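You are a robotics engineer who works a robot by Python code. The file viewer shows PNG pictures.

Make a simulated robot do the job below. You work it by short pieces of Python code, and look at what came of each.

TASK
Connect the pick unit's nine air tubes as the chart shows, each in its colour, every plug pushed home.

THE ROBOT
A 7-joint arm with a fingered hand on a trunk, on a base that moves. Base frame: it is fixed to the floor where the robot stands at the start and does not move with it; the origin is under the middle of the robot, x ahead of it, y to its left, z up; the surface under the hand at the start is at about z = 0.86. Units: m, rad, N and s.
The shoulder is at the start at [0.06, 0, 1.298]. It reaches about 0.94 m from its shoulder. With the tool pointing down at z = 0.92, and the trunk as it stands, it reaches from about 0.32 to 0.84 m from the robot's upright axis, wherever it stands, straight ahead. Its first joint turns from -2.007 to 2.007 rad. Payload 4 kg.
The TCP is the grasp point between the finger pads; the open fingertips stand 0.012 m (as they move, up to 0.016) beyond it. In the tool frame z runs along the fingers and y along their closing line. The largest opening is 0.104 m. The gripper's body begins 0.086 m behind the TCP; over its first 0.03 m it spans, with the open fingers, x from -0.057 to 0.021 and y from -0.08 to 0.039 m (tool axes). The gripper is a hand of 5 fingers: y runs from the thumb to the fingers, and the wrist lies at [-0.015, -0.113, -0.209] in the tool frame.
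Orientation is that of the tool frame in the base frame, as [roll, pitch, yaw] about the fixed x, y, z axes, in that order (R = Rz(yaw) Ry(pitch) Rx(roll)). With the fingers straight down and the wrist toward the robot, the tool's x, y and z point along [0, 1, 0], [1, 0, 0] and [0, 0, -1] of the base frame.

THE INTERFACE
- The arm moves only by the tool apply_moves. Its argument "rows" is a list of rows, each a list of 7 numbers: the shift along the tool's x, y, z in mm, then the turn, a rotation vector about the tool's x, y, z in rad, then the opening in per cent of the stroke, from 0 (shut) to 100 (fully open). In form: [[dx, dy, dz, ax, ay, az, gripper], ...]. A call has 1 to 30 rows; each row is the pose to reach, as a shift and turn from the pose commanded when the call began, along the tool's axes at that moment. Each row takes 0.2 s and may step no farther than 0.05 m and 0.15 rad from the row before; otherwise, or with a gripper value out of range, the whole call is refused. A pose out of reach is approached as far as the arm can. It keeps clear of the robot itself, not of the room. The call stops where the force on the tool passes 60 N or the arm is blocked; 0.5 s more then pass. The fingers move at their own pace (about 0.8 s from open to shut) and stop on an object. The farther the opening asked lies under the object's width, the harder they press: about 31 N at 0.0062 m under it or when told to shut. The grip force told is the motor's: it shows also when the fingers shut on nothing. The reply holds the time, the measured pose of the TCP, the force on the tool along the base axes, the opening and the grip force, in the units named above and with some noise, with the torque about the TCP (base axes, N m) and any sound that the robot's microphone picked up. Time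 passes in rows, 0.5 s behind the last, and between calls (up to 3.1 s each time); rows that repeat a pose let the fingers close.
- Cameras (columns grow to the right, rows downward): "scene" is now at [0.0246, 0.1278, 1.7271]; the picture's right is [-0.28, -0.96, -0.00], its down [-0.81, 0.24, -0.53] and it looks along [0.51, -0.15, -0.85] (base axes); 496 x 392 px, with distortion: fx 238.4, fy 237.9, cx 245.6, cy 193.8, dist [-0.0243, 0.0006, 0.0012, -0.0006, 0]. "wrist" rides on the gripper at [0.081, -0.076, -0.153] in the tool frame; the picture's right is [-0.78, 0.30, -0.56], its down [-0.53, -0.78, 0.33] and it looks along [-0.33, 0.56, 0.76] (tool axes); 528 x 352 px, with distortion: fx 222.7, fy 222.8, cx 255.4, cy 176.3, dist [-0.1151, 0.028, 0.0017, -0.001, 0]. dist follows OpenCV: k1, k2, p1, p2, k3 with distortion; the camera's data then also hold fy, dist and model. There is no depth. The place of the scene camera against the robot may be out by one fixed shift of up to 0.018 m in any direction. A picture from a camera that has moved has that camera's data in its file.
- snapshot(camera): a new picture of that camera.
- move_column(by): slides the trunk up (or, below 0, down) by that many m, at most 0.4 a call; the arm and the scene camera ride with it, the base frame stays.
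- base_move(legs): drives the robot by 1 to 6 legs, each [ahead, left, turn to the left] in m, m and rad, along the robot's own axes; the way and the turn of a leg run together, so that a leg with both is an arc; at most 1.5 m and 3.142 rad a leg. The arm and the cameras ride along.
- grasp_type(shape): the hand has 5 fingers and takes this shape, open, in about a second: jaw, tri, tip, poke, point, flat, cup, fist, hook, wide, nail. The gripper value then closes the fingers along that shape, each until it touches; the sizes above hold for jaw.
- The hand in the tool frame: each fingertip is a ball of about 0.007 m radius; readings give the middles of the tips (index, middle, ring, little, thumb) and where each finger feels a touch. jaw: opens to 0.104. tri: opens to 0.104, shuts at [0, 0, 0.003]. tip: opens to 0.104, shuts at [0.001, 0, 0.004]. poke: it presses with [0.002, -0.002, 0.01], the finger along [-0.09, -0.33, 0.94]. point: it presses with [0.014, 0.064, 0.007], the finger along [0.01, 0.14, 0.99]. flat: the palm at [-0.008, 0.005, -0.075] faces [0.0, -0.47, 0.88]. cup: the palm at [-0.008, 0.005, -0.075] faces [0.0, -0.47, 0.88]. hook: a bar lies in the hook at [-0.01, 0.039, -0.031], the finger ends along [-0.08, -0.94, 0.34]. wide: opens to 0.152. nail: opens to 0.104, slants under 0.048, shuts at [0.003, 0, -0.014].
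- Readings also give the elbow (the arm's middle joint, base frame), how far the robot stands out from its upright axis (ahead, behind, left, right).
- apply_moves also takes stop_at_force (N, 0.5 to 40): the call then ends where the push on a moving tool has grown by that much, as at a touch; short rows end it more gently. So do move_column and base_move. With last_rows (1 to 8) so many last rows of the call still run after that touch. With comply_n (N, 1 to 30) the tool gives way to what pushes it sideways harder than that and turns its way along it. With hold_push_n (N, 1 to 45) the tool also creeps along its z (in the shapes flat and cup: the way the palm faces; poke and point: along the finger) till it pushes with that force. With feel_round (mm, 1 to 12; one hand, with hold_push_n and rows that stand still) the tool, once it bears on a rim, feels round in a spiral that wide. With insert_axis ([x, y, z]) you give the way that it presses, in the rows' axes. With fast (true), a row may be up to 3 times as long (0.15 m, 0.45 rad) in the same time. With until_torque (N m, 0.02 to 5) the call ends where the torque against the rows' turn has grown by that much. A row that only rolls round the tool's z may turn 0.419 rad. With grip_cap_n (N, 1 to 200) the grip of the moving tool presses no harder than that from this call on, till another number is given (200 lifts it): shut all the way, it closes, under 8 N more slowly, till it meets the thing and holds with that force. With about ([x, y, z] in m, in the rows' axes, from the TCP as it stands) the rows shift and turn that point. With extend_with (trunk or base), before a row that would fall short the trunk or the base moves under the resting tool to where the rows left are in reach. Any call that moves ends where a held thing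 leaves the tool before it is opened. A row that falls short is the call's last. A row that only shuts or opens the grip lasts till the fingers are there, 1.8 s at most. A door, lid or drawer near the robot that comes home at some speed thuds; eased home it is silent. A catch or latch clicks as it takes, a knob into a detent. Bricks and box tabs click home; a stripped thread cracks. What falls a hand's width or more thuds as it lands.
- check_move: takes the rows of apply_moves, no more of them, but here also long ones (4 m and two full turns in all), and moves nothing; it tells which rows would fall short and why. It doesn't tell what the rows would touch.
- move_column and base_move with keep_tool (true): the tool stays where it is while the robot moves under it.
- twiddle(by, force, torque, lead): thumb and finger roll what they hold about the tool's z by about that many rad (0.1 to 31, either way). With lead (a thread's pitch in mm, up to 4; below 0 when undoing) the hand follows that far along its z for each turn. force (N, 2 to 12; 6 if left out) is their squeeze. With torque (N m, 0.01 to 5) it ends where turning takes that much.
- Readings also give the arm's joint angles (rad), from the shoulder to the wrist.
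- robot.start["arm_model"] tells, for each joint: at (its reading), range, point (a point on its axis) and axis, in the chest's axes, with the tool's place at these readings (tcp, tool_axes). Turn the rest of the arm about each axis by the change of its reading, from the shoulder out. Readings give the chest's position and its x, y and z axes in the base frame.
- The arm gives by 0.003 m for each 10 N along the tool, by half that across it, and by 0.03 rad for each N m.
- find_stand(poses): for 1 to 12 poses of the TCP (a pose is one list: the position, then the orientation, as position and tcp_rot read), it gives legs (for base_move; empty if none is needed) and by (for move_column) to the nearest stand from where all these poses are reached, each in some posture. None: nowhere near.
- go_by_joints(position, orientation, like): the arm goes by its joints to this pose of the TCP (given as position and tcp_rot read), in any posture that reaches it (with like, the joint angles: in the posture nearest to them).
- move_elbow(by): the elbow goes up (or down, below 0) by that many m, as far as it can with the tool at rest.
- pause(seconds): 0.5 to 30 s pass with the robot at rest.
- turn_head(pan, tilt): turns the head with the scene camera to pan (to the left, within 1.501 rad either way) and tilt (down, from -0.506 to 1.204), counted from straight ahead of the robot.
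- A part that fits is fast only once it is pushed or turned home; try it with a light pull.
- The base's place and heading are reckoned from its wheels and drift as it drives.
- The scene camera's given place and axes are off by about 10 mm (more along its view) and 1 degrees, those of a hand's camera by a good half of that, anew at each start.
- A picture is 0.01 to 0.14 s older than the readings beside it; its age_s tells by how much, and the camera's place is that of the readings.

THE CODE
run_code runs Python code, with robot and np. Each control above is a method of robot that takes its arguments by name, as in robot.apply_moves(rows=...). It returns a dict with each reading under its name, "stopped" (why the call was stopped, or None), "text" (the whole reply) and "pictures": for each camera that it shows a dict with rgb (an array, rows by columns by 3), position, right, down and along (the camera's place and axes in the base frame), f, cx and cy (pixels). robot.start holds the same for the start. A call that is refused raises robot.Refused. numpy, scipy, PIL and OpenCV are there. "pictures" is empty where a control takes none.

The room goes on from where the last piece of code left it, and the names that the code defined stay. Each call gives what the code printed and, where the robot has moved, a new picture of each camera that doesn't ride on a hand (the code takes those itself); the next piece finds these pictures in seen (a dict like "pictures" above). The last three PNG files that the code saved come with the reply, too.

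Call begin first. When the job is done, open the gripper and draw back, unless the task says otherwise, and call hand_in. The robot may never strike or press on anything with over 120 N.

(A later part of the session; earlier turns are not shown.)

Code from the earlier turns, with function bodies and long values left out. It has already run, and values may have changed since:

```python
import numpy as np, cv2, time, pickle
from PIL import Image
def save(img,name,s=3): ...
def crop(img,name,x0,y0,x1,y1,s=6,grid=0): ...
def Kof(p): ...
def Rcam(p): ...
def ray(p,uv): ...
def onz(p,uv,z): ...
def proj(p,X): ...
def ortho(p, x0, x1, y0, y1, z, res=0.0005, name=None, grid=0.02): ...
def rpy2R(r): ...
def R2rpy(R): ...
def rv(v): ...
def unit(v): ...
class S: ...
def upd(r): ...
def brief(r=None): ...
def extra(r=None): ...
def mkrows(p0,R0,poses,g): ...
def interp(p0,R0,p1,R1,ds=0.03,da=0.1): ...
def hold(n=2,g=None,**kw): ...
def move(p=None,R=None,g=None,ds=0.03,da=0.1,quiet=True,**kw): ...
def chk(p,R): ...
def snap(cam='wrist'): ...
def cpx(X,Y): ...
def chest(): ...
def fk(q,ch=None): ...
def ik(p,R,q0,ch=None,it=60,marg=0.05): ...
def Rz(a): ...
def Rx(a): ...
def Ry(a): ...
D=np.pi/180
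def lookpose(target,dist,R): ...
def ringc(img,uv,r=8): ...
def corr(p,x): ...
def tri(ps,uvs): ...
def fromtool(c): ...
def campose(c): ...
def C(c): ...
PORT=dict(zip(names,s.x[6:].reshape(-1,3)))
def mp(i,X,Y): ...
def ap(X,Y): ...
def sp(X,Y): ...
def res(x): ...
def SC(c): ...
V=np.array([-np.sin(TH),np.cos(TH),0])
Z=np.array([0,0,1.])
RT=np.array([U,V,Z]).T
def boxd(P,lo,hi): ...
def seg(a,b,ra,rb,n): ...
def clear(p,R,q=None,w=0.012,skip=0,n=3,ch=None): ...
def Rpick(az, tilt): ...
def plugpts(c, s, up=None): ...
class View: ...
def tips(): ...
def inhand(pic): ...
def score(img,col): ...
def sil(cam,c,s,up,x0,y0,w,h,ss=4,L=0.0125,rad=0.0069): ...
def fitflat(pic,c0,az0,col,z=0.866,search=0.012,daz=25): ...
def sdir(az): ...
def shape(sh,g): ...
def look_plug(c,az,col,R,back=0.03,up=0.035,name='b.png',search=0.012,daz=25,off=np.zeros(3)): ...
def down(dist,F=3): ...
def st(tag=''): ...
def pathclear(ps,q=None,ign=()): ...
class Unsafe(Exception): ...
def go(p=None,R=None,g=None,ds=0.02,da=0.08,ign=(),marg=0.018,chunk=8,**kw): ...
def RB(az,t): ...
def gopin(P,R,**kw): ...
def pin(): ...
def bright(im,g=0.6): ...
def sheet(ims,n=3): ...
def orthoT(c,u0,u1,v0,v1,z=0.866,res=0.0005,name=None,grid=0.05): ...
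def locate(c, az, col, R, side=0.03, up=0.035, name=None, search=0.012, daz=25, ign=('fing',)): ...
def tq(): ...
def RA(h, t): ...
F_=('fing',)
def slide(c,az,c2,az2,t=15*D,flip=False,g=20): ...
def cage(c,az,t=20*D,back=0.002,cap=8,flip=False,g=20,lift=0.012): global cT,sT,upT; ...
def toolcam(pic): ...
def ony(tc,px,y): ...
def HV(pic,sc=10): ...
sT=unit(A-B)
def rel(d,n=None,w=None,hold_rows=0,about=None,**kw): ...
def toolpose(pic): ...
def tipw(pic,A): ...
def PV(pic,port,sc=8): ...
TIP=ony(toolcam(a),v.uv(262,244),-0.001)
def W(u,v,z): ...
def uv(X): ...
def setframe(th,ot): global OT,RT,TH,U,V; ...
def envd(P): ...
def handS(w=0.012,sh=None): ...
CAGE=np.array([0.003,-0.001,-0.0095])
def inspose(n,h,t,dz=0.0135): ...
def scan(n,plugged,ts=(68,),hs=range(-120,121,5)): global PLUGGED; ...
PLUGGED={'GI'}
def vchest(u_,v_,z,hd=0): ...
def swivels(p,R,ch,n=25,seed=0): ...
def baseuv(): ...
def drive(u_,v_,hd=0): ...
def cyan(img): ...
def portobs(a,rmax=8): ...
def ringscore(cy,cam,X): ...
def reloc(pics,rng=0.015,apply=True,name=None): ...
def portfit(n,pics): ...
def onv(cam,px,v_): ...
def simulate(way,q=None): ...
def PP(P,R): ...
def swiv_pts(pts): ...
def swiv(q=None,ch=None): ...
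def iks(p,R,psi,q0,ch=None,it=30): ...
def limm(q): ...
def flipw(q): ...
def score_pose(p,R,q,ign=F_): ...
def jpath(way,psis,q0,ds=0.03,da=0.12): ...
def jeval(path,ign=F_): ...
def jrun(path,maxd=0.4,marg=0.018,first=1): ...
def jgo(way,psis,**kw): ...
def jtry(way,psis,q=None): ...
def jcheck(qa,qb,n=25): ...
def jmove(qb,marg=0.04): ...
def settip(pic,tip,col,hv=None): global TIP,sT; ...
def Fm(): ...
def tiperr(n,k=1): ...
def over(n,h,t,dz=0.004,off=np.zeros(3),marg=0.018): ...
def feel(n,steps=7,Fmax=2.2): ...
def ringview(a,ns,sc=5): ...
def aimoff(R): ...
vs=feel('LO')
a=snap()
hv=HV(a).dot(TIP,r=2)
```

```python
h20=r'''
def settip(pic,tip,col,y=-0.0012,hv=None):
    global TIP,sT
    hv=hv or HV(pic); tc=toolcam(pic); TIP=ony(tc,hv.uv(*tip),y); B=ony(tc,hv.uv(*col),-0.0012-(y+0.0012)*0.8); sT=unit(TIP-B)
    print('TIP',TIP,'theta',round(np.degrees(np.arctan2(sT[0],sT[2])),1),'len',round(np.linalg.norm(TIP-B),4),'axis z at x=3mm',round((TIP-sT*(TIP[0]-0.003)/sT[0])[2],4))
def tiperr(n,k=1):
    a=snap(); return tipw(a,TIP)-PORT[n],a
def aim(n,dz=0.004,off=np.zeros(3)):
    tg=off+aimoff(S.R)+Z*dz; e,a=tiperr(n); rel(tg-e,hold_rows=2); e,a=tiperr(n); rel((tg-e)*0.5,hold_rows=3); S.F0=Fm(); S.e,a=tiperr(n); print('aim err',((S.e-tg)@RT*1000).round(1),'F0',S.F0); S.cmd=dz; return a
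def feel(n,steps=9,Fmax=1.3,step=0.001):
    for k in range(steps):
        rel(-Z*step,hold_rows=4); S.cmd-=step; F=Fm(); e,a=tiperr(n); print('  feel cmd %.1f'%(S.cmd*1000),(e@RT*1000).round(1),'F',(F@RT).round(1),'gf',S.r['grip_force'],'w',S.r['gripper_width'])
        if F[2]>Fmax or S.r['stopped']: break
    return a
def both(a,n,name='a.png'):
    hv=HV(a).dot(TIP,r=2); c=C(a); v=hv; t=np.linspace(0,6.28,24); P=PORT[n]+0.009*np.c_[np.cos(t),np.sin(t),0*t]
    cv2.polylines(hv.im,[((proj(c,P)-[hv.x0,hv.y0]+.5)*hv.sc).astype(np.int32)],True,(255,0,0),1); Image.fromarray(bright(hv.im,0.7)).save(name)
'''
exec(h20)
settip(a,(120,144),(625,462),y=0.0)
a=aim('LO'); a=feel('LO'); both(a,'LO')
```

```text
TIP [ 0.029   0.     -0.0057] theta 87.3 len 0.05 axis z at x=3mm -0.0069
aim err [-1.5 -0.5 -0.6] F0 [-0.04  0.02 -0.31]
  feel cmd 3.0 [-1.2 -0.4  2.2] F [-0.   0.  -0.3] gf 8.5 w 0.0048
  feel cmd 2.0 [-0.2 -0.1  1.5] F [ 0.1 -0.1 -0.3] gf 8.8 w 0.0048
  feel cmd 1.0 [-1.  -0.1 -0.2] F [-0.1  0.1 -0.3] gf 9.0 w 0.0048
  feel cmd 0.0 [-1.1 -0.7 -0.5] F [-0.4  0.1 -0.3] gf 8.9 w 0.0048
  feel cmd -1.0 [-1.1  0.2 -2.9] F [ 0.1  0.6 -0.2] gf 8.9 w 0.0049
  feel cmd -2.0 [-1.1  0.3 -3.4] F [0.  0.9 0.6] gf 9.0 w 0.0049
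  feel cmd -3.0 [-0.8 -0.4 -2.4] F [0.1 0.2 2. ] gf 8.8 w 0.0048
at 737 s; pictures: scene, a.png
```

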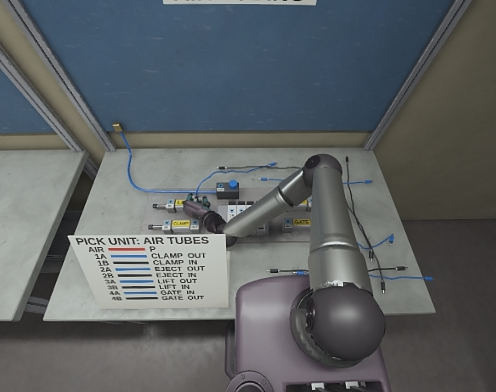

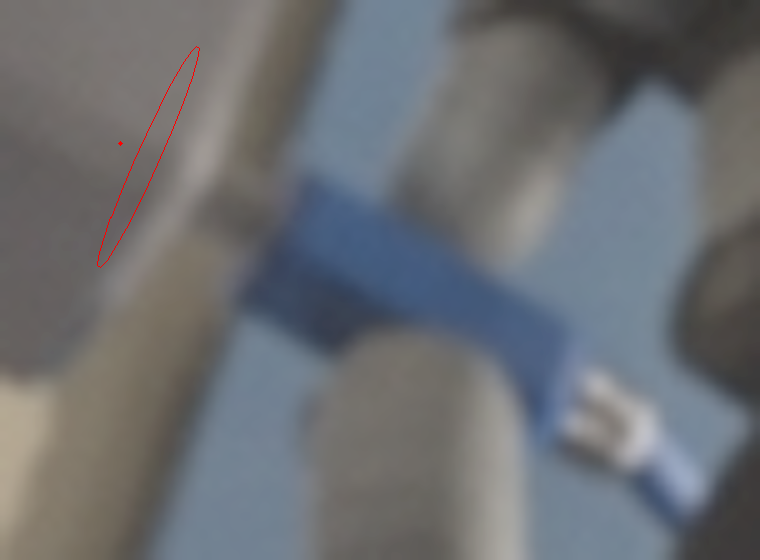

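```python
h21=r'''
def tilt(): return np.degrees(np.arccos(-S.R[2,2]))
def heard(): return [l for l in S.r['text'].split('\n') if l.startswith('heard')]
def upright(n,t1=None,frac=0.8,Fz=3.0,nmax=9):
    s=S.R@sT; d=0.0235*s*[1,1,0]/max(-s[2],0.8)*frac; N=int(np.clip(np.ceil(np.linalg.norm(d)/0.0013),2,nmax)); dt=0 if t1 is None else (t1-tilt())*D
    print('upright by',(d@RT*1000).round(1),'tilt',round(tilt(),1))
    for k in range(N):
        F=Fm(); dz=np.clip((F[2]-Fz)*0.0005,-0.0013,0.001)
        rel(d/N+Z*dz,n=1,w=-S.R[:,1]*dt/N,about=CAGE,hold_rows=3); F=Fm(); e,a=tiperr(n)
        print('  up',(e@RT*1000).round(1),'F',(F@RT).round(1),'gf',S.r['grip_force'],'w',S.r['gripper_width'],'t',round(tilt(),1))
        if S.r['stopped']: print(S.r['stopped']); break
        if -F[:2]@unit(d[:2])>3.0: break
    return a
def push(n,Fmax=20,nmax=16,cap=26):
    hold(2,0,grip_cap_n=cap); snapF=None; prev=0
    for k in range(nmax):
        F=Fm(); lat=np.clip(F[:2]*0.0004,-0.001,0.001); prev=F[2]
        rel(np.r_[lat,-0.0013],n=1,hold_rows=3); F=Fm(); e,a=tiperr(n); hd_=heard()
        print('  push',(e@RT*1000).round(1),'F',(F@RT).round(1),'gf',S.r['grip_force'],'w',S.r['gripper_width'],hd_ or '')
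        if S.r['stopped']: print(S.r['stopped']); break
        if any('snap' in x or 'click' in x for x in hd_): snapF=prev
        if snapF is not None and F[2]>max(snapF+1.5,13): break
        if F[2]>Fmax or np.hypot(*F[:2])>6: break
    S.snapped=snapF is not None; return a
def release(n,pull=3.0,back=0.02,up=0.05,g=20):
    for k in range(12):
        F=Fm(); rel(np.r_[np.clip(F[:2]*0.0004,-0.001,0.001),np.clip((F[2]+pull+1)*0.0004,0.0007,0.003)],n=1,hold_rows=3)
        if Fm()[2]<-pull: break
    print('pull',Fm(),'steps',k+1,'tip',(tiperr(n)[0]@RT*1000).round(1)); ok=Fm()[2]<-pull
    rel(-Z*0.0012,hold_rows=1); hold(5,g); hh=unit(S.R[:,2]*[1,1,0]); PLUGGED.add(n)
    rel(-back*hh*0.6+Z*0.012,n=4); rel(-back*hh*0.4+Z*up,n=6); st('released'); return ok
'''
exec(h21)
# sign check of the tilt change
Rt=rv(-S.R[:,1]*(-3*D))@S.R; print(tilt(),np.degrees(np.arccos(-Rt[2,2])))
a=upright('LO',70.5); both(a,'LO')
```

```text
74.3755892496938 71.37567356549498
upright by [-4.4  0.7  0. ] tilt 74.4
  up [-1.7  1.5 -3.1] F [0.5 0.4 2.3] gf 20.5 w 0.0048 t 73.2
  up [-1.4  1.3 -3.5] F [2.9 1.6 2.9] gf 19.8 w 0.0044 t 72.5
  up [-2.1  1.2 -4. ] F [4.3 2.5 3.4] gf 19.8 w 0.0043 t 71.7
at 741 s; pictures: scene, a.png
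```

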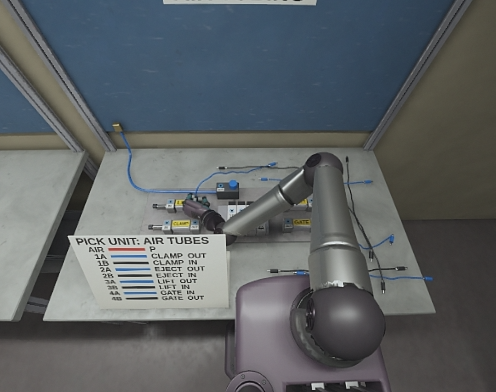

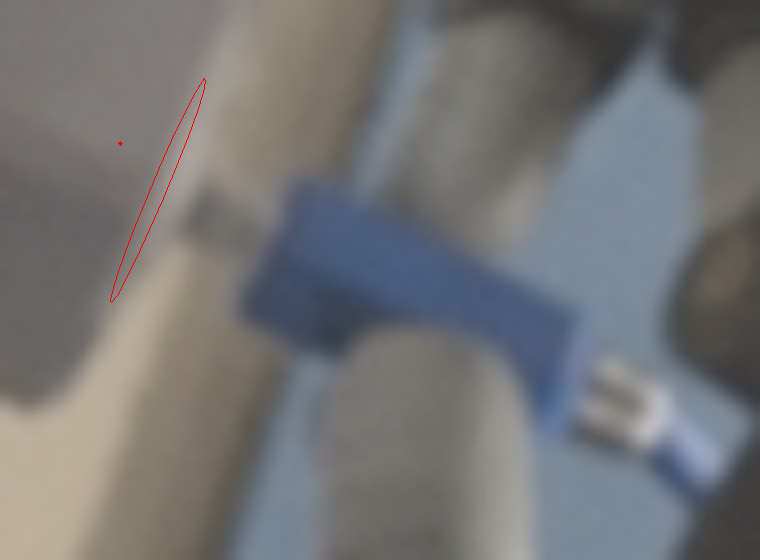

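```python
hold(4,0,grip_cap_n=9); st()
a=push('LO'); both(a,'LO')
```

```text
uv [0.7377 0.2376 0.9348] F [3.06, 1.4, 1.82] w 0.0044 gf 9.1 touch [[0.005, 0.0049, -0.0084], None, None, None, [0.0023, -0.0082, -0.0101]] stop None
  push [-3.9  1.6 -6.3] F [1.6 0.7 2.4] gf 25.9 w 0.0032 
  push [-3.7  1.7 -6.6] F [1.1 0.7 5. ] gf 26.4 w 0.0032 
  push [-4.1  1.  -6.8] F [0.9 0.3 6. ] gf 26.2 w 0.0032 
  push [-4.4  0.9 -6.8] F [ 0.6 -0.1  7.2] gf 25.4 w 0.0032 
  push [-3.2  1.8 -7. ] F [ 0.7 -0.2  8.1] gf 26.3 w 0.0032 
  push [-3.7  1.4 -8.1] F [ 0.3 -0.2 10.5] gf 26.0 w 0.0035 
  push [-3.3  1.6 -8.3] F [-1.2 -0.9 12.7] gf 25.9 w 0.0041 
  push [-3.7  1.3 -7.9] F [-1.4 -1.1 14.4] gf 26.3 w 0.0041 
  push [-3.6  2.1 -9.4] F [-0.1  0.8 15. ] gf 26.0 w 0.0041 
  push [ -3.6   2.4 -10. ] F [-1.  -0.5 16.5] gf 26.1 w 0.0042 
  push [ -3.7   1.5 -13.2] F [ 0.4  1.5 12.7] gf 25.9 w 0.0042 ['heard: snap']
  push [ -3.8   1.6 -13.3] F [ 0.   0.6 15.9] gf 26.2 w 0.0043 
  push [ -3.4   2.6 -15.3] F [-0.5  0.  17.1] gf 25.8 w 0.0042 
  push [ -3.5   2.6 -15.6] F [ 0.3  1.3 15.5] gf 26.2 w 0.0032 
  push [ -5.5   1.1 -17.5] F [ 0.1  0.  18.2] gf 26.3 w 0.0036
at 757 s; pictures: scene, a.png
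```

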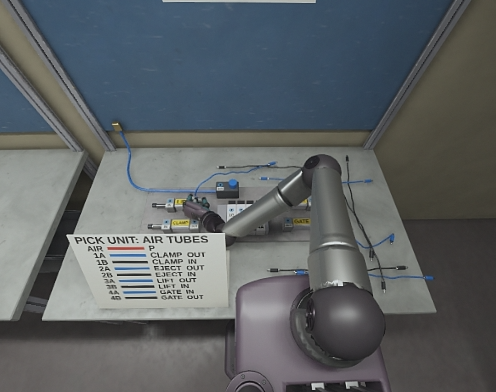

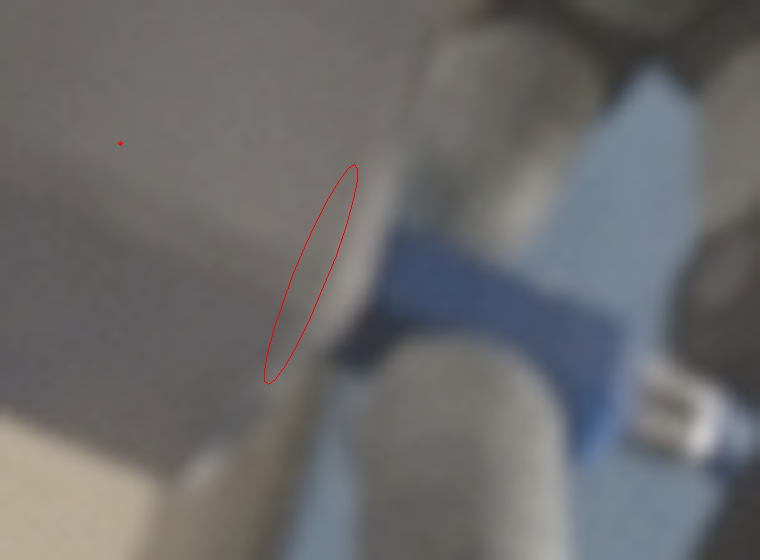

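```python
h21=h21.replace("if snapF is not None and F[2]>max(snapF+1.5,13): break","if snapF is not None and (F[2]>13.5 or not hd_): break").replace("cap=26","cap=32").replace("def upright(n,t1=None,frac=0.8,Fz=3.0,nmax=9):\n","def upright(n,t1=None,frac=0.8,Fz=3.0,nmax=9):\n    hold(1,0,grip_cap_n=10)\n"); exec(h21)
print(clear(S.p,S.R,S.q,n=4)); print(release('LO'))
w_=[PP(W(0.72,0.17,1.06),Rpick(183*D,-45*D)),PP(W(0.78,0.0,1.08),Rpick(140*D,0)),PP(W(0.83,-0.12,1.06),Rpick(95*D,20*D))]; jtry(w_,[65,55,45]); jgo(w_,[65,55,45]); hold(2)
a=snap(); save(a['rgb'],'a.png',2); orthoT(SC(snap('scene')),0.55,1.06,-0.6,0.4,res=0.0008,name='b.png');
```

```text
[(0.0018, 'plate', 'h58'), (0.0021, 'lift', 'h3'), (0.0079, 'foot', 'h58'), (0.0086, 'table', 'h58')]
pull [ 0.08  0.6  -5.  ] steps 4 tip [ -4.2   0.9 -15. ]
released uv [0.7183 0.2365 0.9864] F [-0.2, 0.6, -0.6] w 0.0208 gf 0.0 touch None stop None
True
[65, 55, 45] {'clr': (0.0024, 'chart', 'h57', 1), 'lim': np.float64(-0.25), 'err': np.float64(0.0001), 'step': np.float64(0.26), 'q0': array([ 0.16,  1.63,  0.87,  1.95, -0.35, -1.14, -2.38]), 'q1': array([ 0.91,  1.09,  0.92,  1.73,  2.12, -0.2 , -2.68])}
Traceback (most recent call last):
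  File "code79", line 4, in <module>
    w_=[PP(W(0.72,0.17,1.06),Rpick(183*D,-45*D)),PP(W(0.78,0.0,1.08),Rpick(140*D,0)),PP(W(0.83,-0.12,1.06),Rpick(95*D,20*D))]; jtry(w_,[65,55,45]); jgo(w_,[65,55,45]); hold(2)
                                                                                                                                                    ~~~^^^^^^^^^^^^^^^
Unsafe: {'clr': (0.0024, 'chart', 'h57', 1), 'lim': np.float64(-0.25), 'err': np.float64(0.0001), 'step': np.float64(0.26), 'q0': array([ 0.16,  1.63,  0.87,  1.95, -0.35, -1.14, -2.38]), 'q1': array([ 0.91,  1.09,  0.92,  1.73,  2.12, -0.2 , -2.68])}
at 767 s; pictures: scene
```

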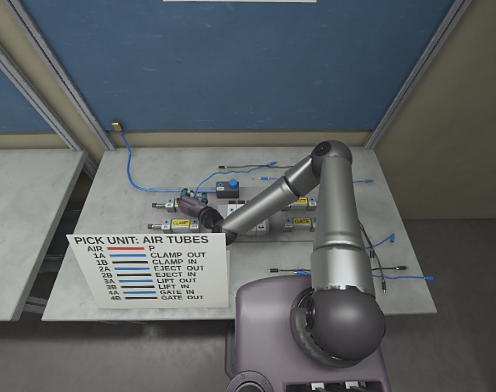

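```python
h22=r'''
def jplan(way,opts=None,q=None,start=None,marg=0.018,beam=7,verbose=True):
    start=start or (S.p,S.R); q=S.q.copy() if q is None else q; states=[(0,[swiv(q)/D],q,[(start[0],start[1],q,0)])]; prev=start
    for i,wp in enumerate(way):
        o=opts[i] if opts and opts[i] is not None else (-25,0,20,40,60,80); o=[o] if np.ndim(o)==0 else o; new=[]; why=[]
        for cost,ps,q0,path in states:
            for s1 in o:
                sg=jpath([prev,wp],[ps[-1]*D,s1*D],q0,ds=0.035,da=0.14)[1:]; Q=np.array([q0]+[x[2] for x in sg]); lm=min(limm(x) for x in Q[1:]); er=max(x[3] for x in sg)
                if lm<0.08 or er>0.002: why.append((s1,'lim',round(lm,2),round(er,3))); continue
                cl=min(score_pose(x[0],x[1],x[2]) for x in sg)
                if cl[0]<marg: why.append((s1,cl)); continue
                c=cost+np.abs(np.diff(Q,axis=0)).max(1).sum()+3*max(0,0.35-lm)+60*max(0,0.04-cl[0])+2*max(0,np.abs(np.diff(Q,axis=0)).max()-0.35)
                new.append((c,ps+[s1],Q[-1],path+sg))
        if not new: raise Unsafe('no way to waypoint %d: %s'%(i,why[:12]))
        new.sort(key=lambda x:x[0]); states=[]
        for x in new:
            if all(np.abs(x[2]-y[2]).max()>0.15 for y in states): states.append(x)
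        states=states[:beam]; prev=wp
    c,ps,q1,path=states[0]
    if verbose: ev=jeval(path[1:]) if len(path)>2 else {}; print('plan psi',np.round(ps),'clr',ev.get('clr'),'lim',ev.get('lim'),'q1',q1.round(2))
    return path
def jrun(path,maxd=0.4,marg=0.018,first=1):
    last=S.q.copy(); lp=S.p.copy()
    for i in range(first,len(path)):
        p,R,q,_=path[i]
        if i<len(path)-1 and np.abs(path[i+1][2]-last).max()<maxd and np.linalg.norm(path[i+1][0]-lp)<0.075: continue
        r=upd(robot.go_by_joints(position=[float(x) for x in p],orientation=[float(x) for x in R2rpy(R)],like=[float(x) for x in q]))
        if r['stopped']: raise Unsafe('stopped '+r['stopped'])
        if np.abs(S.q-q)[:4].max()>0.3 or np.abs(S.q-q).max()>1.0: raise Unsafe('posture differs %s %s'%(S.q,q))
        last=q; lp=p
def J(way,opts=None,**kw): jrun(jplan(way,opts,**kw))
'''
exec(h22)
t0=time.time()
J([PP(W(0.75,0.22,1.03),Rpick(183*D,-50*D)),PP(W(0.80,0.1,1.08),Rpick(140*D,0)),PP(W(0.84,-0.05,1.06),Rpick(95*D,20*D))]); hold(2); print(time.time()-t0)
a=snap(); save(a['rgb'],'a.png',2); orthoT(SC(snap('scene')),0.55,1.06,-0.6,0.4,res=0.0008,name='b.png');
```

```text
Traceback (most recent call last):
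  File "code80", line 36, in <module>
    J([PP(W(0.75,0.22,1.03),Rpick(183*D,-50*D)),PP(W(0.80,0.1,1.08),Rpick(140*D,0)),PP(W(0.84,-0.05,1.06),Rpick(95*D,20*D))]); hold(2); print(time.time()-t0)
    ~^^^^^^^^^^^^^^^^^^^^^^^^^^^^^^^^^^^^^^^^^^^^^^^^^^^^^^^^^^^^^^^^^^^^^^^^^^^^^^^^^^^^^^^^^^^^^^^^^^^^^^^^^^^^^^^^^^^^^^^^
Unsafe: no way to waypoint 0: [(-25, (0.0082, 'chart', 'h57')), (0, (0.0087, 'chart', 'h57')), (20, (0.0095, 'chart', 'h57')), (40, (0.0107, 'chart', 'h57')), (60, (0.0138, 'chart', 'h57')), (80, (0.0138, 'chart', 'h57'))]
at 767 s; pictures: none, as the robot has not moved
```

```python
print(clear(S.p,S.R,S.q,n=2),uv(pin()))
J([PP(W(0.735,0.215,0.995),S.R),PP(W(0.77,0.19,1.03),Rpick(183*D,-50*D)),PP(W(0.80,0.1,1.08),Rpick(140*D,0)),PP(W(0.84,-0.05,1.06),Rpick(95*D,20*D))]); hold(2)
a=snap(); save(a['rgb'],'a.png',2); orthoT(SC(snap('scene')),0.55,1.06,-0.6,0.4,res=0.0008,name='b.png');
```

```text
[(0.003, 'chart', 'h57'), (0.0335, 'gusset', 'h58')] [0.7037 0.2358 0.9885]
plan psi [68. 60. 40. 20. 20.] clr (0.0194, 'chart', 'h57', 0) lim 0.68 q1 [ 0.45  0.88  0.46  1.74  1.39  0.12 -1.56]
at 778 s; pictures: scene, a.png, b.png
```

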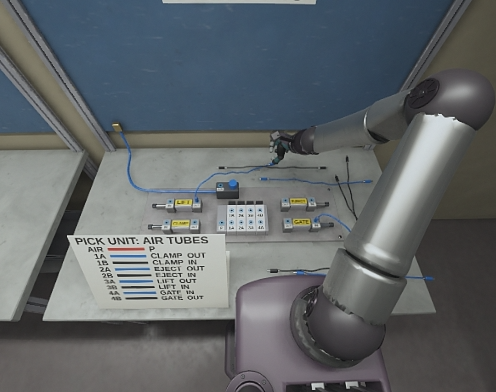

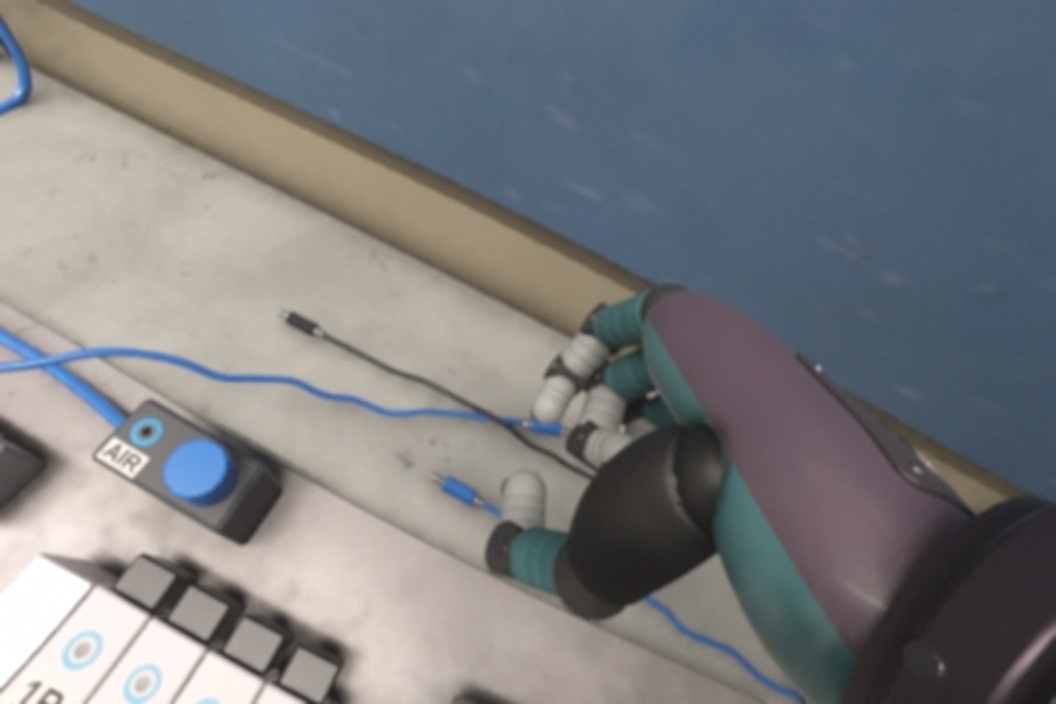

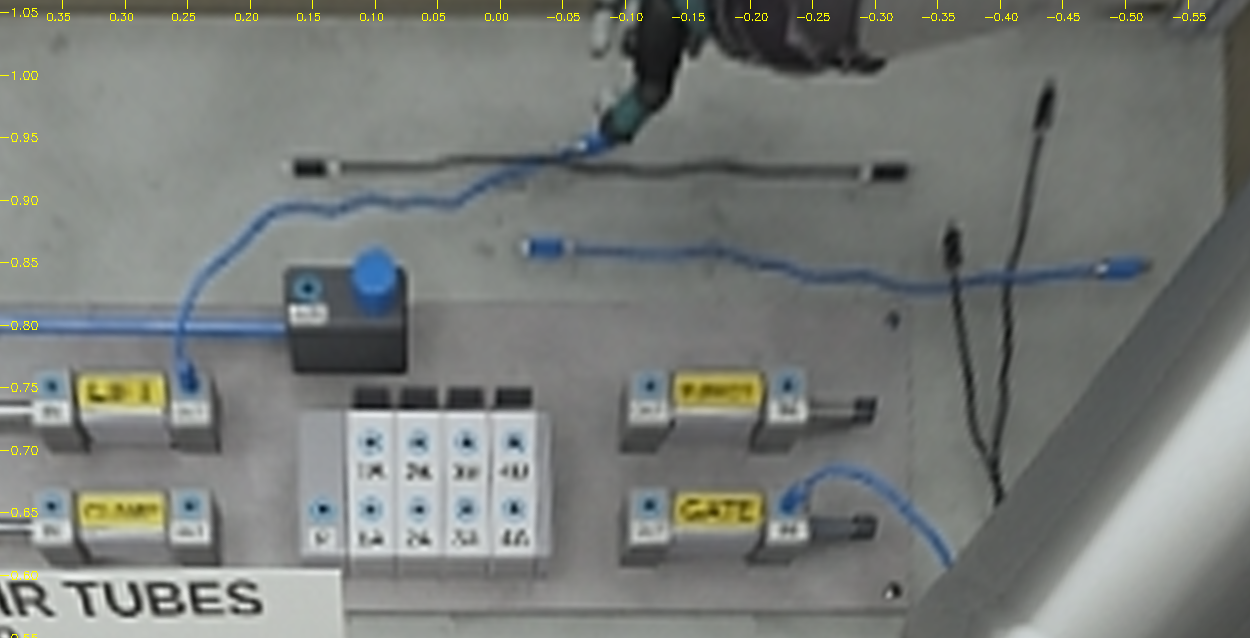

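```python
J([PP(W(0.92,0.12,0.95),Rpick(90*D,20*D))],[60]); print(S.q)
shape('tip',20)
c,az=locate(W(0.929,0.152,0.866),92*D,'black',Rpick(90*D,20*D),name='b.png'); 
```

```text
plan psi [22. 60.] clr (0.0568, 'wall', 'h6', 6) lim 0.96 q1 [ 0.29  1.52  0.98  1.28  1.07 -0.47 -1.53]
[ 0.276  1.491  0.944  1.29   1.084 -0.456 -1.503]
plug uv [0.9292 0.1506 0.866 ] az 90.2 q 0.36
at 788 s; pictures: scene, b.png
```

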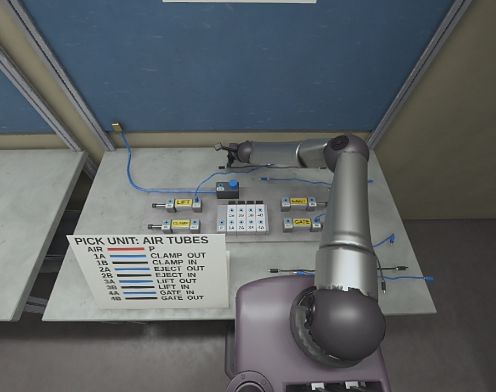

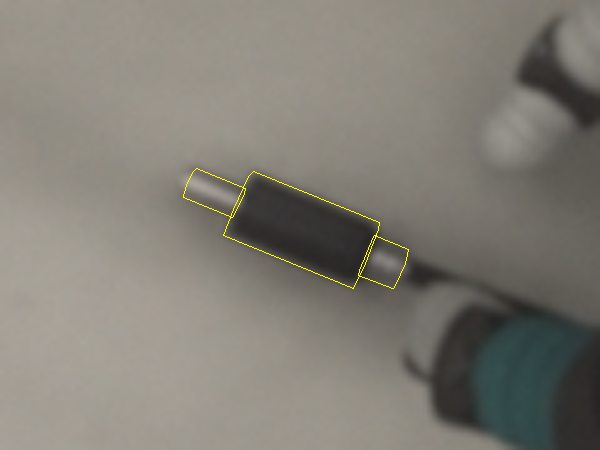

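```python
slide(c,az,W(0.935,0.232,0.866),90*D,t=20*D); shape('nail',20)
c,az=locate(W(0.935,0.232,0.866),90*D,'black',Rpick(90*D,20*D),name='b.png'); print(S.q)
def seat(): hold(12,0,grip_cap_n=15); st('seated'); hold(2,0,grip_cap_n=14)
cage(c,az,back=0.003); seat(); a=snap(); Image.fromarray(bright(HV(a,7).im,0.7)).save('a.png')
```

```text
down: z 0.8729 stopped None
slide uv [0.93   0.1489 0.8728] F [-0.02, -0.14, 0.59] w 0.0087 gf 2.9 touch [[-0.0003, 0.0047, 0.0072], None, None, None, [-0.0013, -0.0068, 0.0059]] stop None
slid uv [0.9338 0.2323 0.8744] F [0.2, 0.0, -0.5] w 0.0075 gf 4.0 touch [[0.0002, 0.0053, 0.0062], None, None, None, [0.0002, -0.0059, 0.0058]] stop None
plug uv [0.9332 0.235  0.866 ] az 88.0 q 0.34
[ 0.04   1.634  0.927  1.011  1.119 -0.447 -1.51 ]
down: z 0.8533 stopped [[-0.0023, 0.0131, -0.0067], None, None, None, [-0.0016, -0.0209, -0.0071]]
  pin z 0.8678123928568409 [None, None, None, None, [-0.0025, -0.02, -0.0068]]
shut uv [0.9334 0.2357 0.8527] F [-0.07, -0.7, 2.67] w 0.0108 gf 4.6 touch [[0.002, 0.0084, -0.0125], None, None, None, [0.0025, -0.0083, -0.0132]] stop None
up uv [0.9334 0.2356 0.8621] F [0.04, -0.24, -0.28] w 0.0087 gf 4.5 touch [[0.0027, 0.005, -0.0098], None, None, None, [0.0031, -0.0064, -0.0119]] stop None
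seated uv [0.9334 0.2355 0.8621] F [0.08, -0.04, -0.07] w 0.0078 gf 6.3 touch [[0.0043, 0.0045, -0.009], None, None, None, [0.0042, -0.0067, -0.0098]] stop None
at 823 s; pictures: scene, b.png, a.png
```

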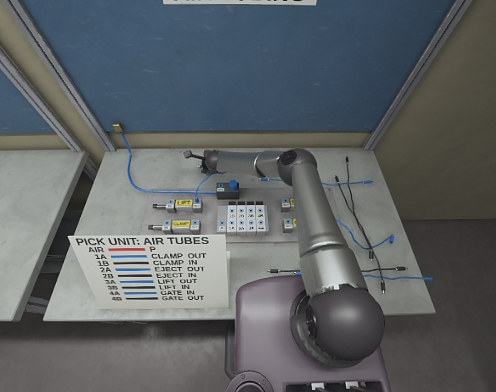

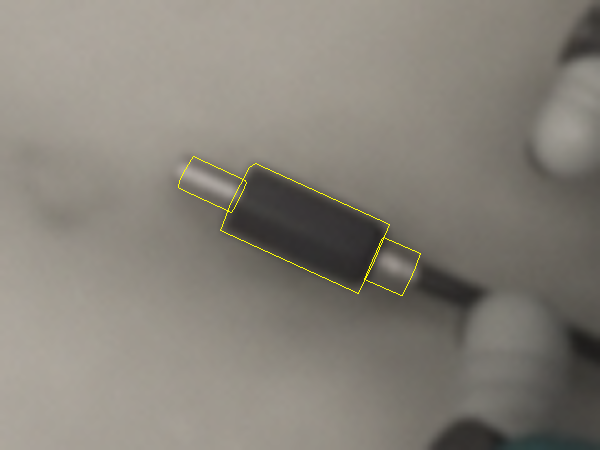

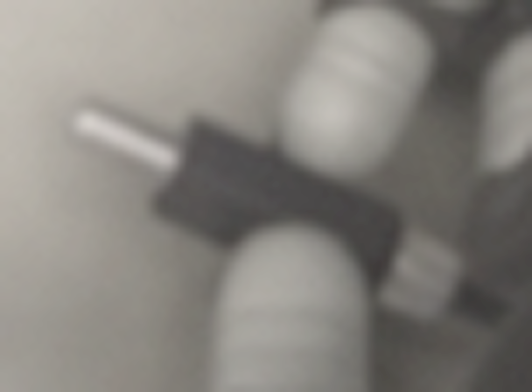

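```python
gopin(pin()+Z*0.04+V*0.03,S.R,ign=F_,ds=0.012)
J([PP(W(0.92,0.35,0.96),Rpick(95*D,20*D)),PP(W(0.85,0.37,1.01),Rpick(140*D,0)),PP(W(0.79,0.35,1.02),Rpick(188*D,-40*D)),inspose('LI',9,73,0.052)],[None,None,(60,75),(70,80)])
hold(4); st(); print(clear(S.p,S.R,S.q,n=3),swiv()/D)
a=snap(); both(a,'LI'); Image.fromarray(ringview(a,['CO','LI'],6)).save('b.png')
```

```text
plan psi [60. 60. 60. 60. 70.] clr (0.0288, 'gusset', 'h57', 22) lim 0.12 q1 [-0.06  1.72  0.94  1.64 -0.36 -0.98 -2.38]
 uv [0.7362 0.3408 0.966 ] F [-0.05, 0.08, 0.11] w 0.0074 gf 6.4 touch [[0.0044, 0.0042, -0.0104], None, None, None, [0.0016, -0.0067, -0.0101]] stop None
[(0.0184, 'clamp', 'h58'), (0.0242, 'gusset', 'h57'), (0.03, 'chart', 'arm2')] 65.21574442084099
at 839 s; pictures: scene, a.png, b.png
```

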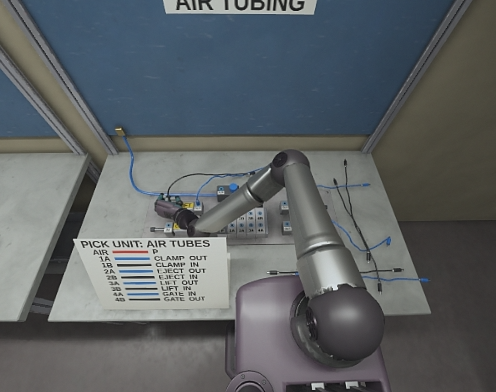

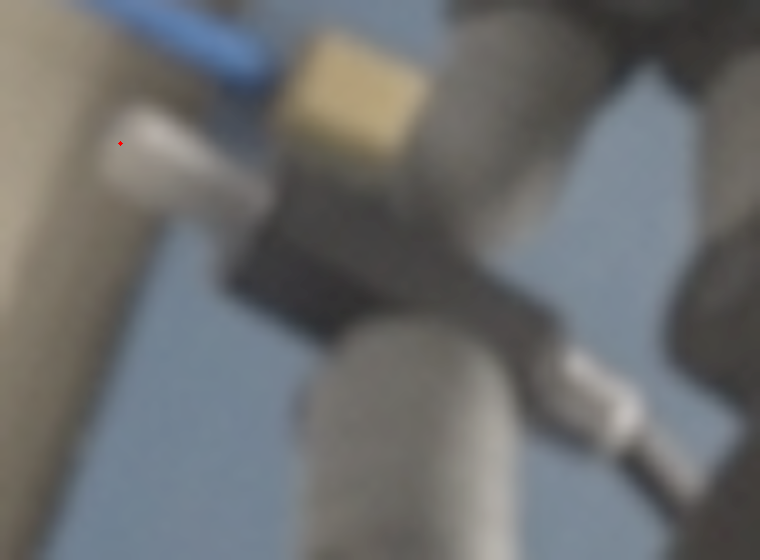

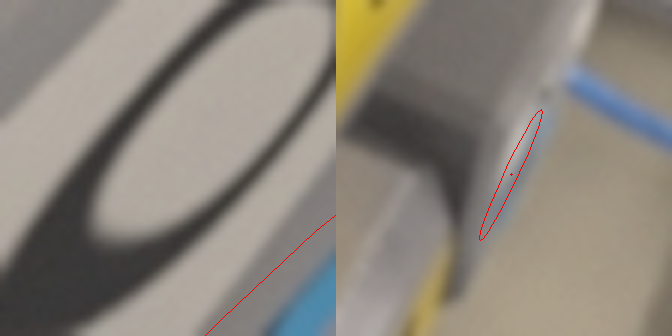

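```python
settip(a,(103,140),(625,445),y=-0.0005)
R=RA(7*D,74*D); go(PORT['LI']+Z*0.011-R@TIP,R,ds=0.006,da=0.04,ign=F_,marg=0.015); hold(3); a=snap(); both(a,'LI'); print(clear(S.p,S.R,S.q,n=4))
```

```text
TIP [ 0.0304 -0.0005 -0.0058] theta 85.3 len 0.0497 axis z at x=3mm -0.0081
[(0.012, 'clamp', 'h58'), (0.0198, 'gusset', 'h57'), (0.0211, 'plate', 'h58'), (0.032, 'lift', 'h1')]
at 841 s; pictures: scene, a.png
```

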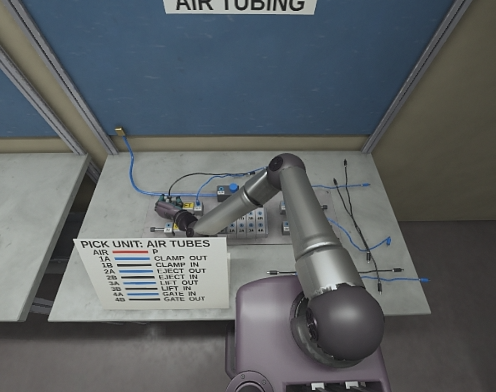

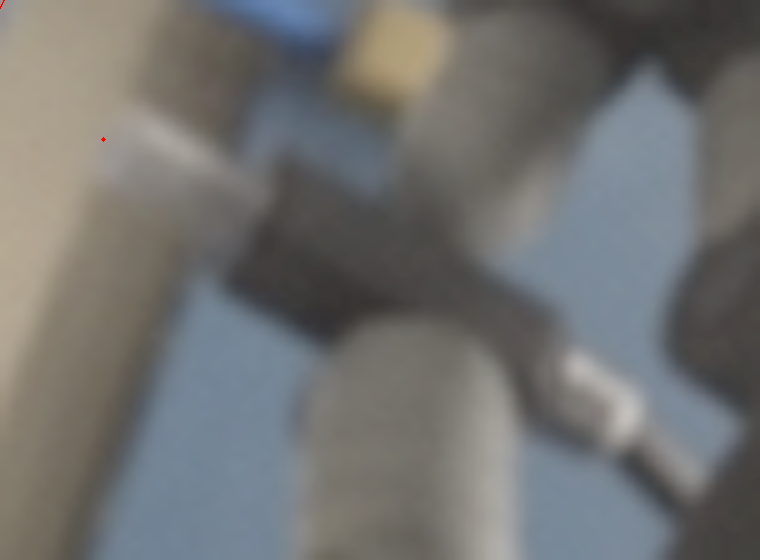

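```python
a=aim('LI',dz=0.005); a=feel('LI',steps=10); both(a,'LI')
```

```text
aim err [-0.2  1.1  0.2] F0 [-0.04  0.18 -0.35]
  feel cmd 4.0 [-0.1  0.   3.9] F [ 0.2 -0.3 -0.4] gf 6.4 w 0.0074
  feel cmd 3.0 [0.9 0.5 2.9] F [0.1 0.  0.1] gf 6.0 w 0.0074
  feel cmd 2.0 [-0.2  1.4  1.5] F [ 0.2 -0.3 -0. ] gf 5.6 w 0.0074
  feel cmd 1.0 [-0.5  1.7  1.2] F [ 0.1 -0.  -0.2] gf 6.6 w 0.0074
  feel cmd 0.0 [-1.8  0.9 -0.5] F [ 0.  0. -0.] gf 6.2 w 0.0075
  feel cmd -1.0 [-0.9  2.5 -1.3] F [ 0.  -0.8  1.1] gf 6.1 w 0.0075
  feel cmd -2.0 [-1.7  2.2 -2.5] F [ 0.4 -1.3  0.6] gf 6.2 w 0.0064
  feel cmd -3.0 [-1.7  1.8 -2.5] F [ 0.4 -1.   1.7] gf 6.7 w 0.0065
at 852 s; pictures: scene, a.png
```

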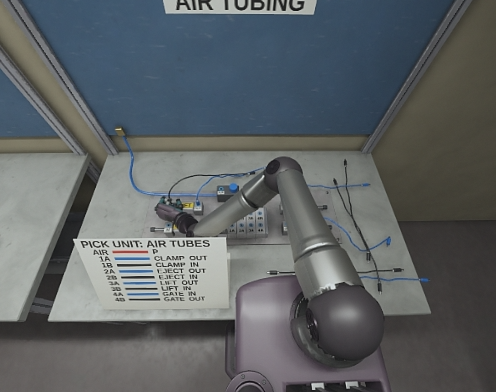

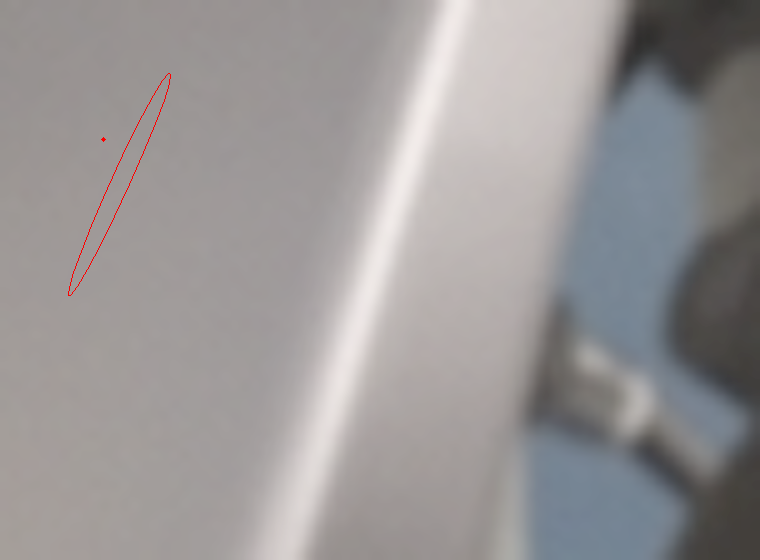

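```python
rel(-V*0.001,hold_rows=2)
a=upright('LI',71.5,frac=0.7); print(clear(S.p,S.R,S.q,n=4))
if Fm()[2]<6 and (tiperr('LI')[0][2]<-0.003): a=push('LI')
print(clear(S.p,S.R,S.q,n=4))
```

```text
upright by [-3.4 -0.1  0. ] tilt 73.7
  up [-1.5  0.9 -4.6] F [ 0.3 -0.   2.4] gf 10.1 w 0.0067 t 73.2
  up [-2.6  0.4 -3.7] F [2.  0.9 2.9] gf 10.0 w 0.0063 t 72.7
  up [-3.7 -0.1 -4.3] F [2.1 1.5 2.6] gf 10.4 w 0.0062 t 71.7
[(0.012, 'plate', 'h58'), (0.0158, 'gusset', 'h57'), (0.017, 'lift', 'h1'), (0.0171, 'clamp', 'h58')]
  push [-4.6 -0.3 -5.6] F [ 1.2 -1.3  3.6] gf 31.1 w 0.0049 
  push [-4.  -0.8 -7.3] F [ 1.  -1.1  4.1] gf 31.0 w 0.0049 
  push [-3.9 -0.8 -7.5] F [ 0.6 -1.2  3.7] gf 30.8 w 0.0049 
  push [-4.6 -0.3 -7.3] F [1.2 0.6 5.7] gf 31.0 w 0.0049 
  push [-4.  -0.2 -9. ] F [-0.8 -0.8  9.6] gf 31.6 w 0.0049 
  push [-3.5  0.1 -9.5] F [-0.2 -0.4 12.4] gf 30.5 w 0.0047 
  push [-3.5  0.1 -8.6] F [-0.2  0.1 13.3] gf 30.7 w 0.0047 
  push [-3.9 -1.1 -9.3] F [-0.1  0.3 14.5] gf 31.1 w 0.0055 
  push [ -4.1   0.1 -12.5] F [-0.3  0.2 13.9] gf 30.9 w 0.0056 
  push [ -3.8  -0.1 -14.5] F [ 0.1  0.4 11.6] gf 30.8 w 0.0056 ['heard: snap']
  push [ -3.9  -0.1 -14.5] F [ 0.   0.4 11.4] gf 30.7 w 0.0056 
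[(0.0011, 'plate', 'h58'), (0.0064, 'lift', 'h14'), (0.0123, 'table', 'h58'), (0.0124, 'gusset', 'h57')]
at 868 s; pictures: scene
```

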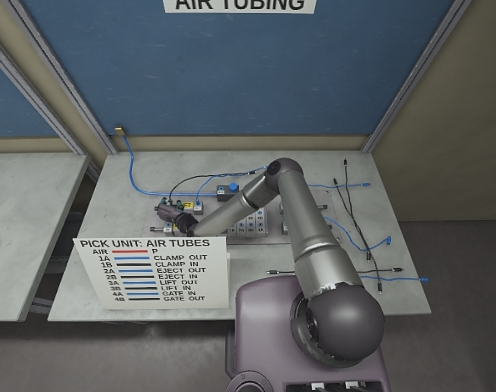

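```python
tq(); rel(np.zeros(3),n=2,w=-S.R[:,1]*(-2*D),about=CAGE,hold_rows=2); print(Fm()); 
for k in range(2): rel(-Z*0.001,hold_rows=3); print(Fm(),(tiperr('LI')[0]@RT*1000).round(1),heard()); tq()
h23=r'''
def release(n,pull=3.0,back=0.012,up=0.03,g=20):
    for k in range(12):
        F=Fm(); rel(np.r_[np.clip(F[:2]*0.0004,-0.001,0.001),np.clip((F[2]+pull+1)*0.0004,0.0007,0.003)],n=1,hold_rows=3)
        if Fm()[2]<-pull: break
    print('pull',Fm(),'steps',k+1,'tip',(tiperr(n)[0]@RT*1000).round(1)); ok=Fm()[2]<-pull
    rel(-Z*0.0012,hold_rows=1); hold(5,g); hh=unit(S.R[:,2]*[1,1,0]); PLUGGED.add(n)
    rel(-back*hh*0.5+Z*0.012,n=4); rel(-back*hh*0.5+Z*(up-0.012),n=4); st('released'); return ok
'''
exec(h23); print(release('LI',back=0.003)); print(clear(S.p,S.R,S.q,n=3))
```

```text
T [-0.02, 0.1, -0.01]
[-0.8   0.2  11.04]
[-0.48  0.33 12.52] [ -4.8   0.5 -14.5] []
   T [-0.07, 0.05, -0.04]
[-0.08  0.   15.23] [ -4.8   0.6 -14.5] []
   T [-0.12, 0.08, -0.01]
pull [-0.57  1.3  -7.02] steps 4 tip [ -4.   -0.2 -12.1]
released uv [0.7353 0.3422 0.9589] F [0.5, 0.1, 0.2] w 0.0211 gf 0.1 touch None stop None
True
[(0.0093, 'plugLI', 'h11'), (0.0247, 'gusset', 'h57'), (0.0259, 'clamp', 'h58')]
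at 880 s; pictures: scene
```

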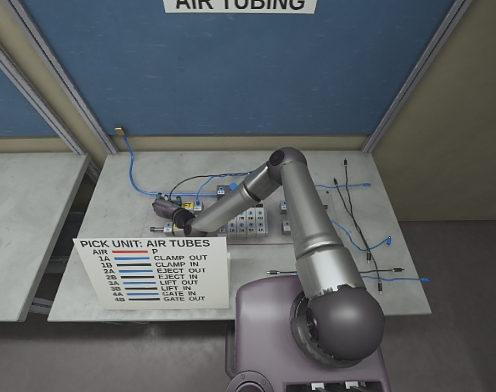

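```python
J([PP(W(0.728,0.335,0.98),RA(10*D,65*D)),PP(W(0.77,0.32,1.04),Rpick(188*D,-45*D)),PP(W(0.80,0.2,1.08),Rpick(140*D,0)),PP(W(0.84,-0.05,1.06),Rpick(95*D,20*D))],[(65,75),None,None,None]); hold(2)
a=snap(); save(a['rgb'],'a.png',2); orthoT(SC(snap('scene')),0.55,1.06,-0.6,0.45,res=0.0008,name='b.png');
```

```text
plan psi [64. 65. 60. 80. 80.] clr (0.0347, 'chart', 'arm1', 0) lim 0.3 q1 [ 0.95  1.55  1.33  1.73  1.25 -0.64 -2.15]
at 893 s; pictures: scene, a.png, b.png
```

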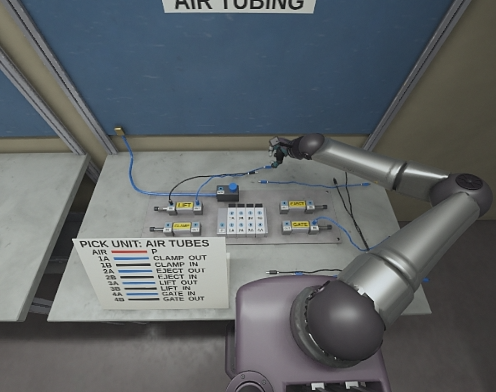

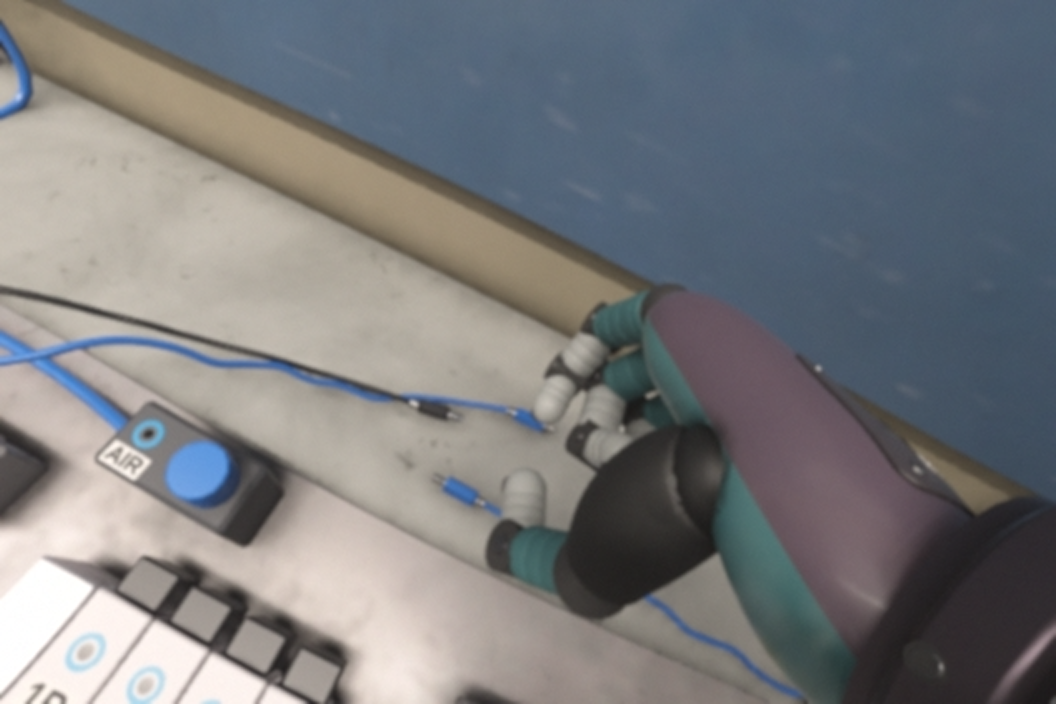

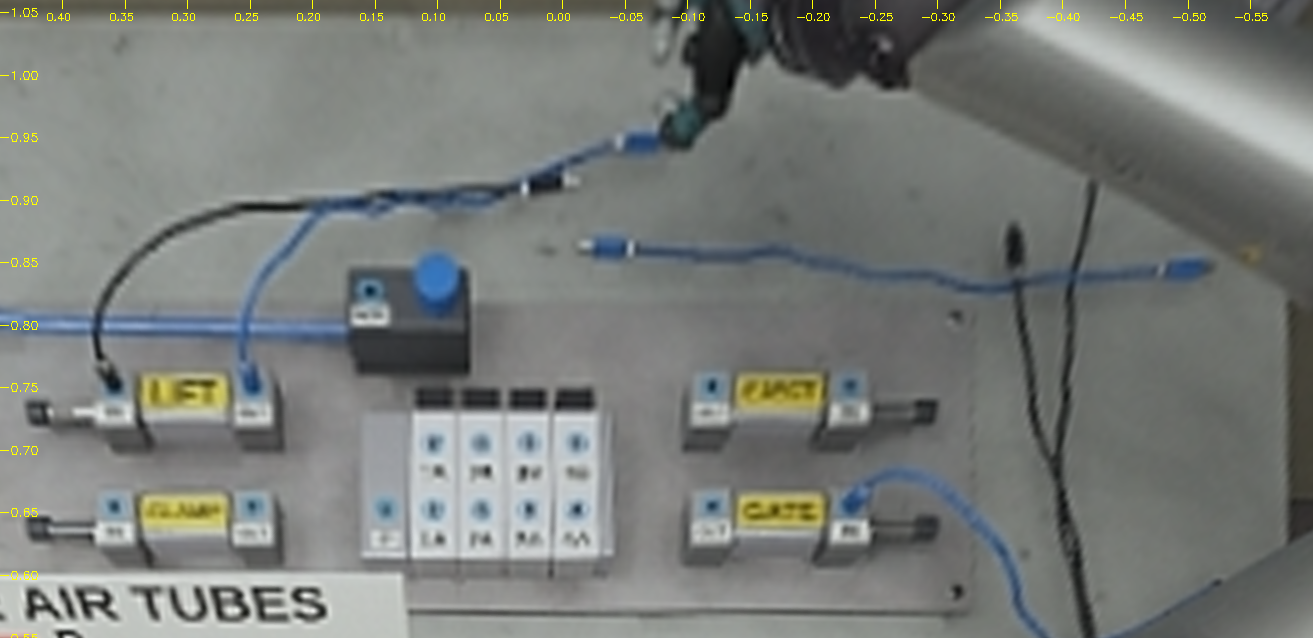

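```python
J([PP(W(0.863,-0.067,0.93),Rpick(90*D,15*D))],[(20,40)]); shape('tip',20)
c,az=locate(W(0.863,-0.037,0.866),92*D,'blue',Rpick(90*D,15*D))
slide(c,az,W(0.881,-0.042,0.866),90*D,t=15*D); shape('nail',20)
c,az=locate(W(0.881,-0.042,0.866),90*D,'blue',Rpick(90*D,15*D),name='b.png'); print(S.q)
```

```text
plan psi [76. 40.] clr (0.0657, 'self', '', 0) lim 0.94 q1 [ 0.55  1.37  0.64  1.53  0.5  -0.24 -0.98]
plug uv [ 0.8659 -0.0371  0.866 ] az 88.7 q 0.73
down: z 0.8734 stopped None
slide uv [ 0.865  -0.0377  0.8748] F [0.03, -0.01, 0.97] w 0.004 gf 4.0 touch [[-0.0004, 0.0052, 0.0076], None, None, None, [-0.0007, -0.0086, 0.0057]] stop None
slid uv [ 0.8838 -0.0425  0.8728] F [-1.1, 0.9, 2.0] w 0.0039 gf 4.1 touch [[0.0001, 0.0042, 0.0072], None, None, None, [-0.0003, -0.0098, 0.006]] stop None
plug uv [ 0.8816 -0.0412  0.866 ] az 85.8 q 0.73
[ 0.522  1.452  0.627  1.415  0.464 -0.201 -0.977]
at 918 s; pictures: scene, b.png
```

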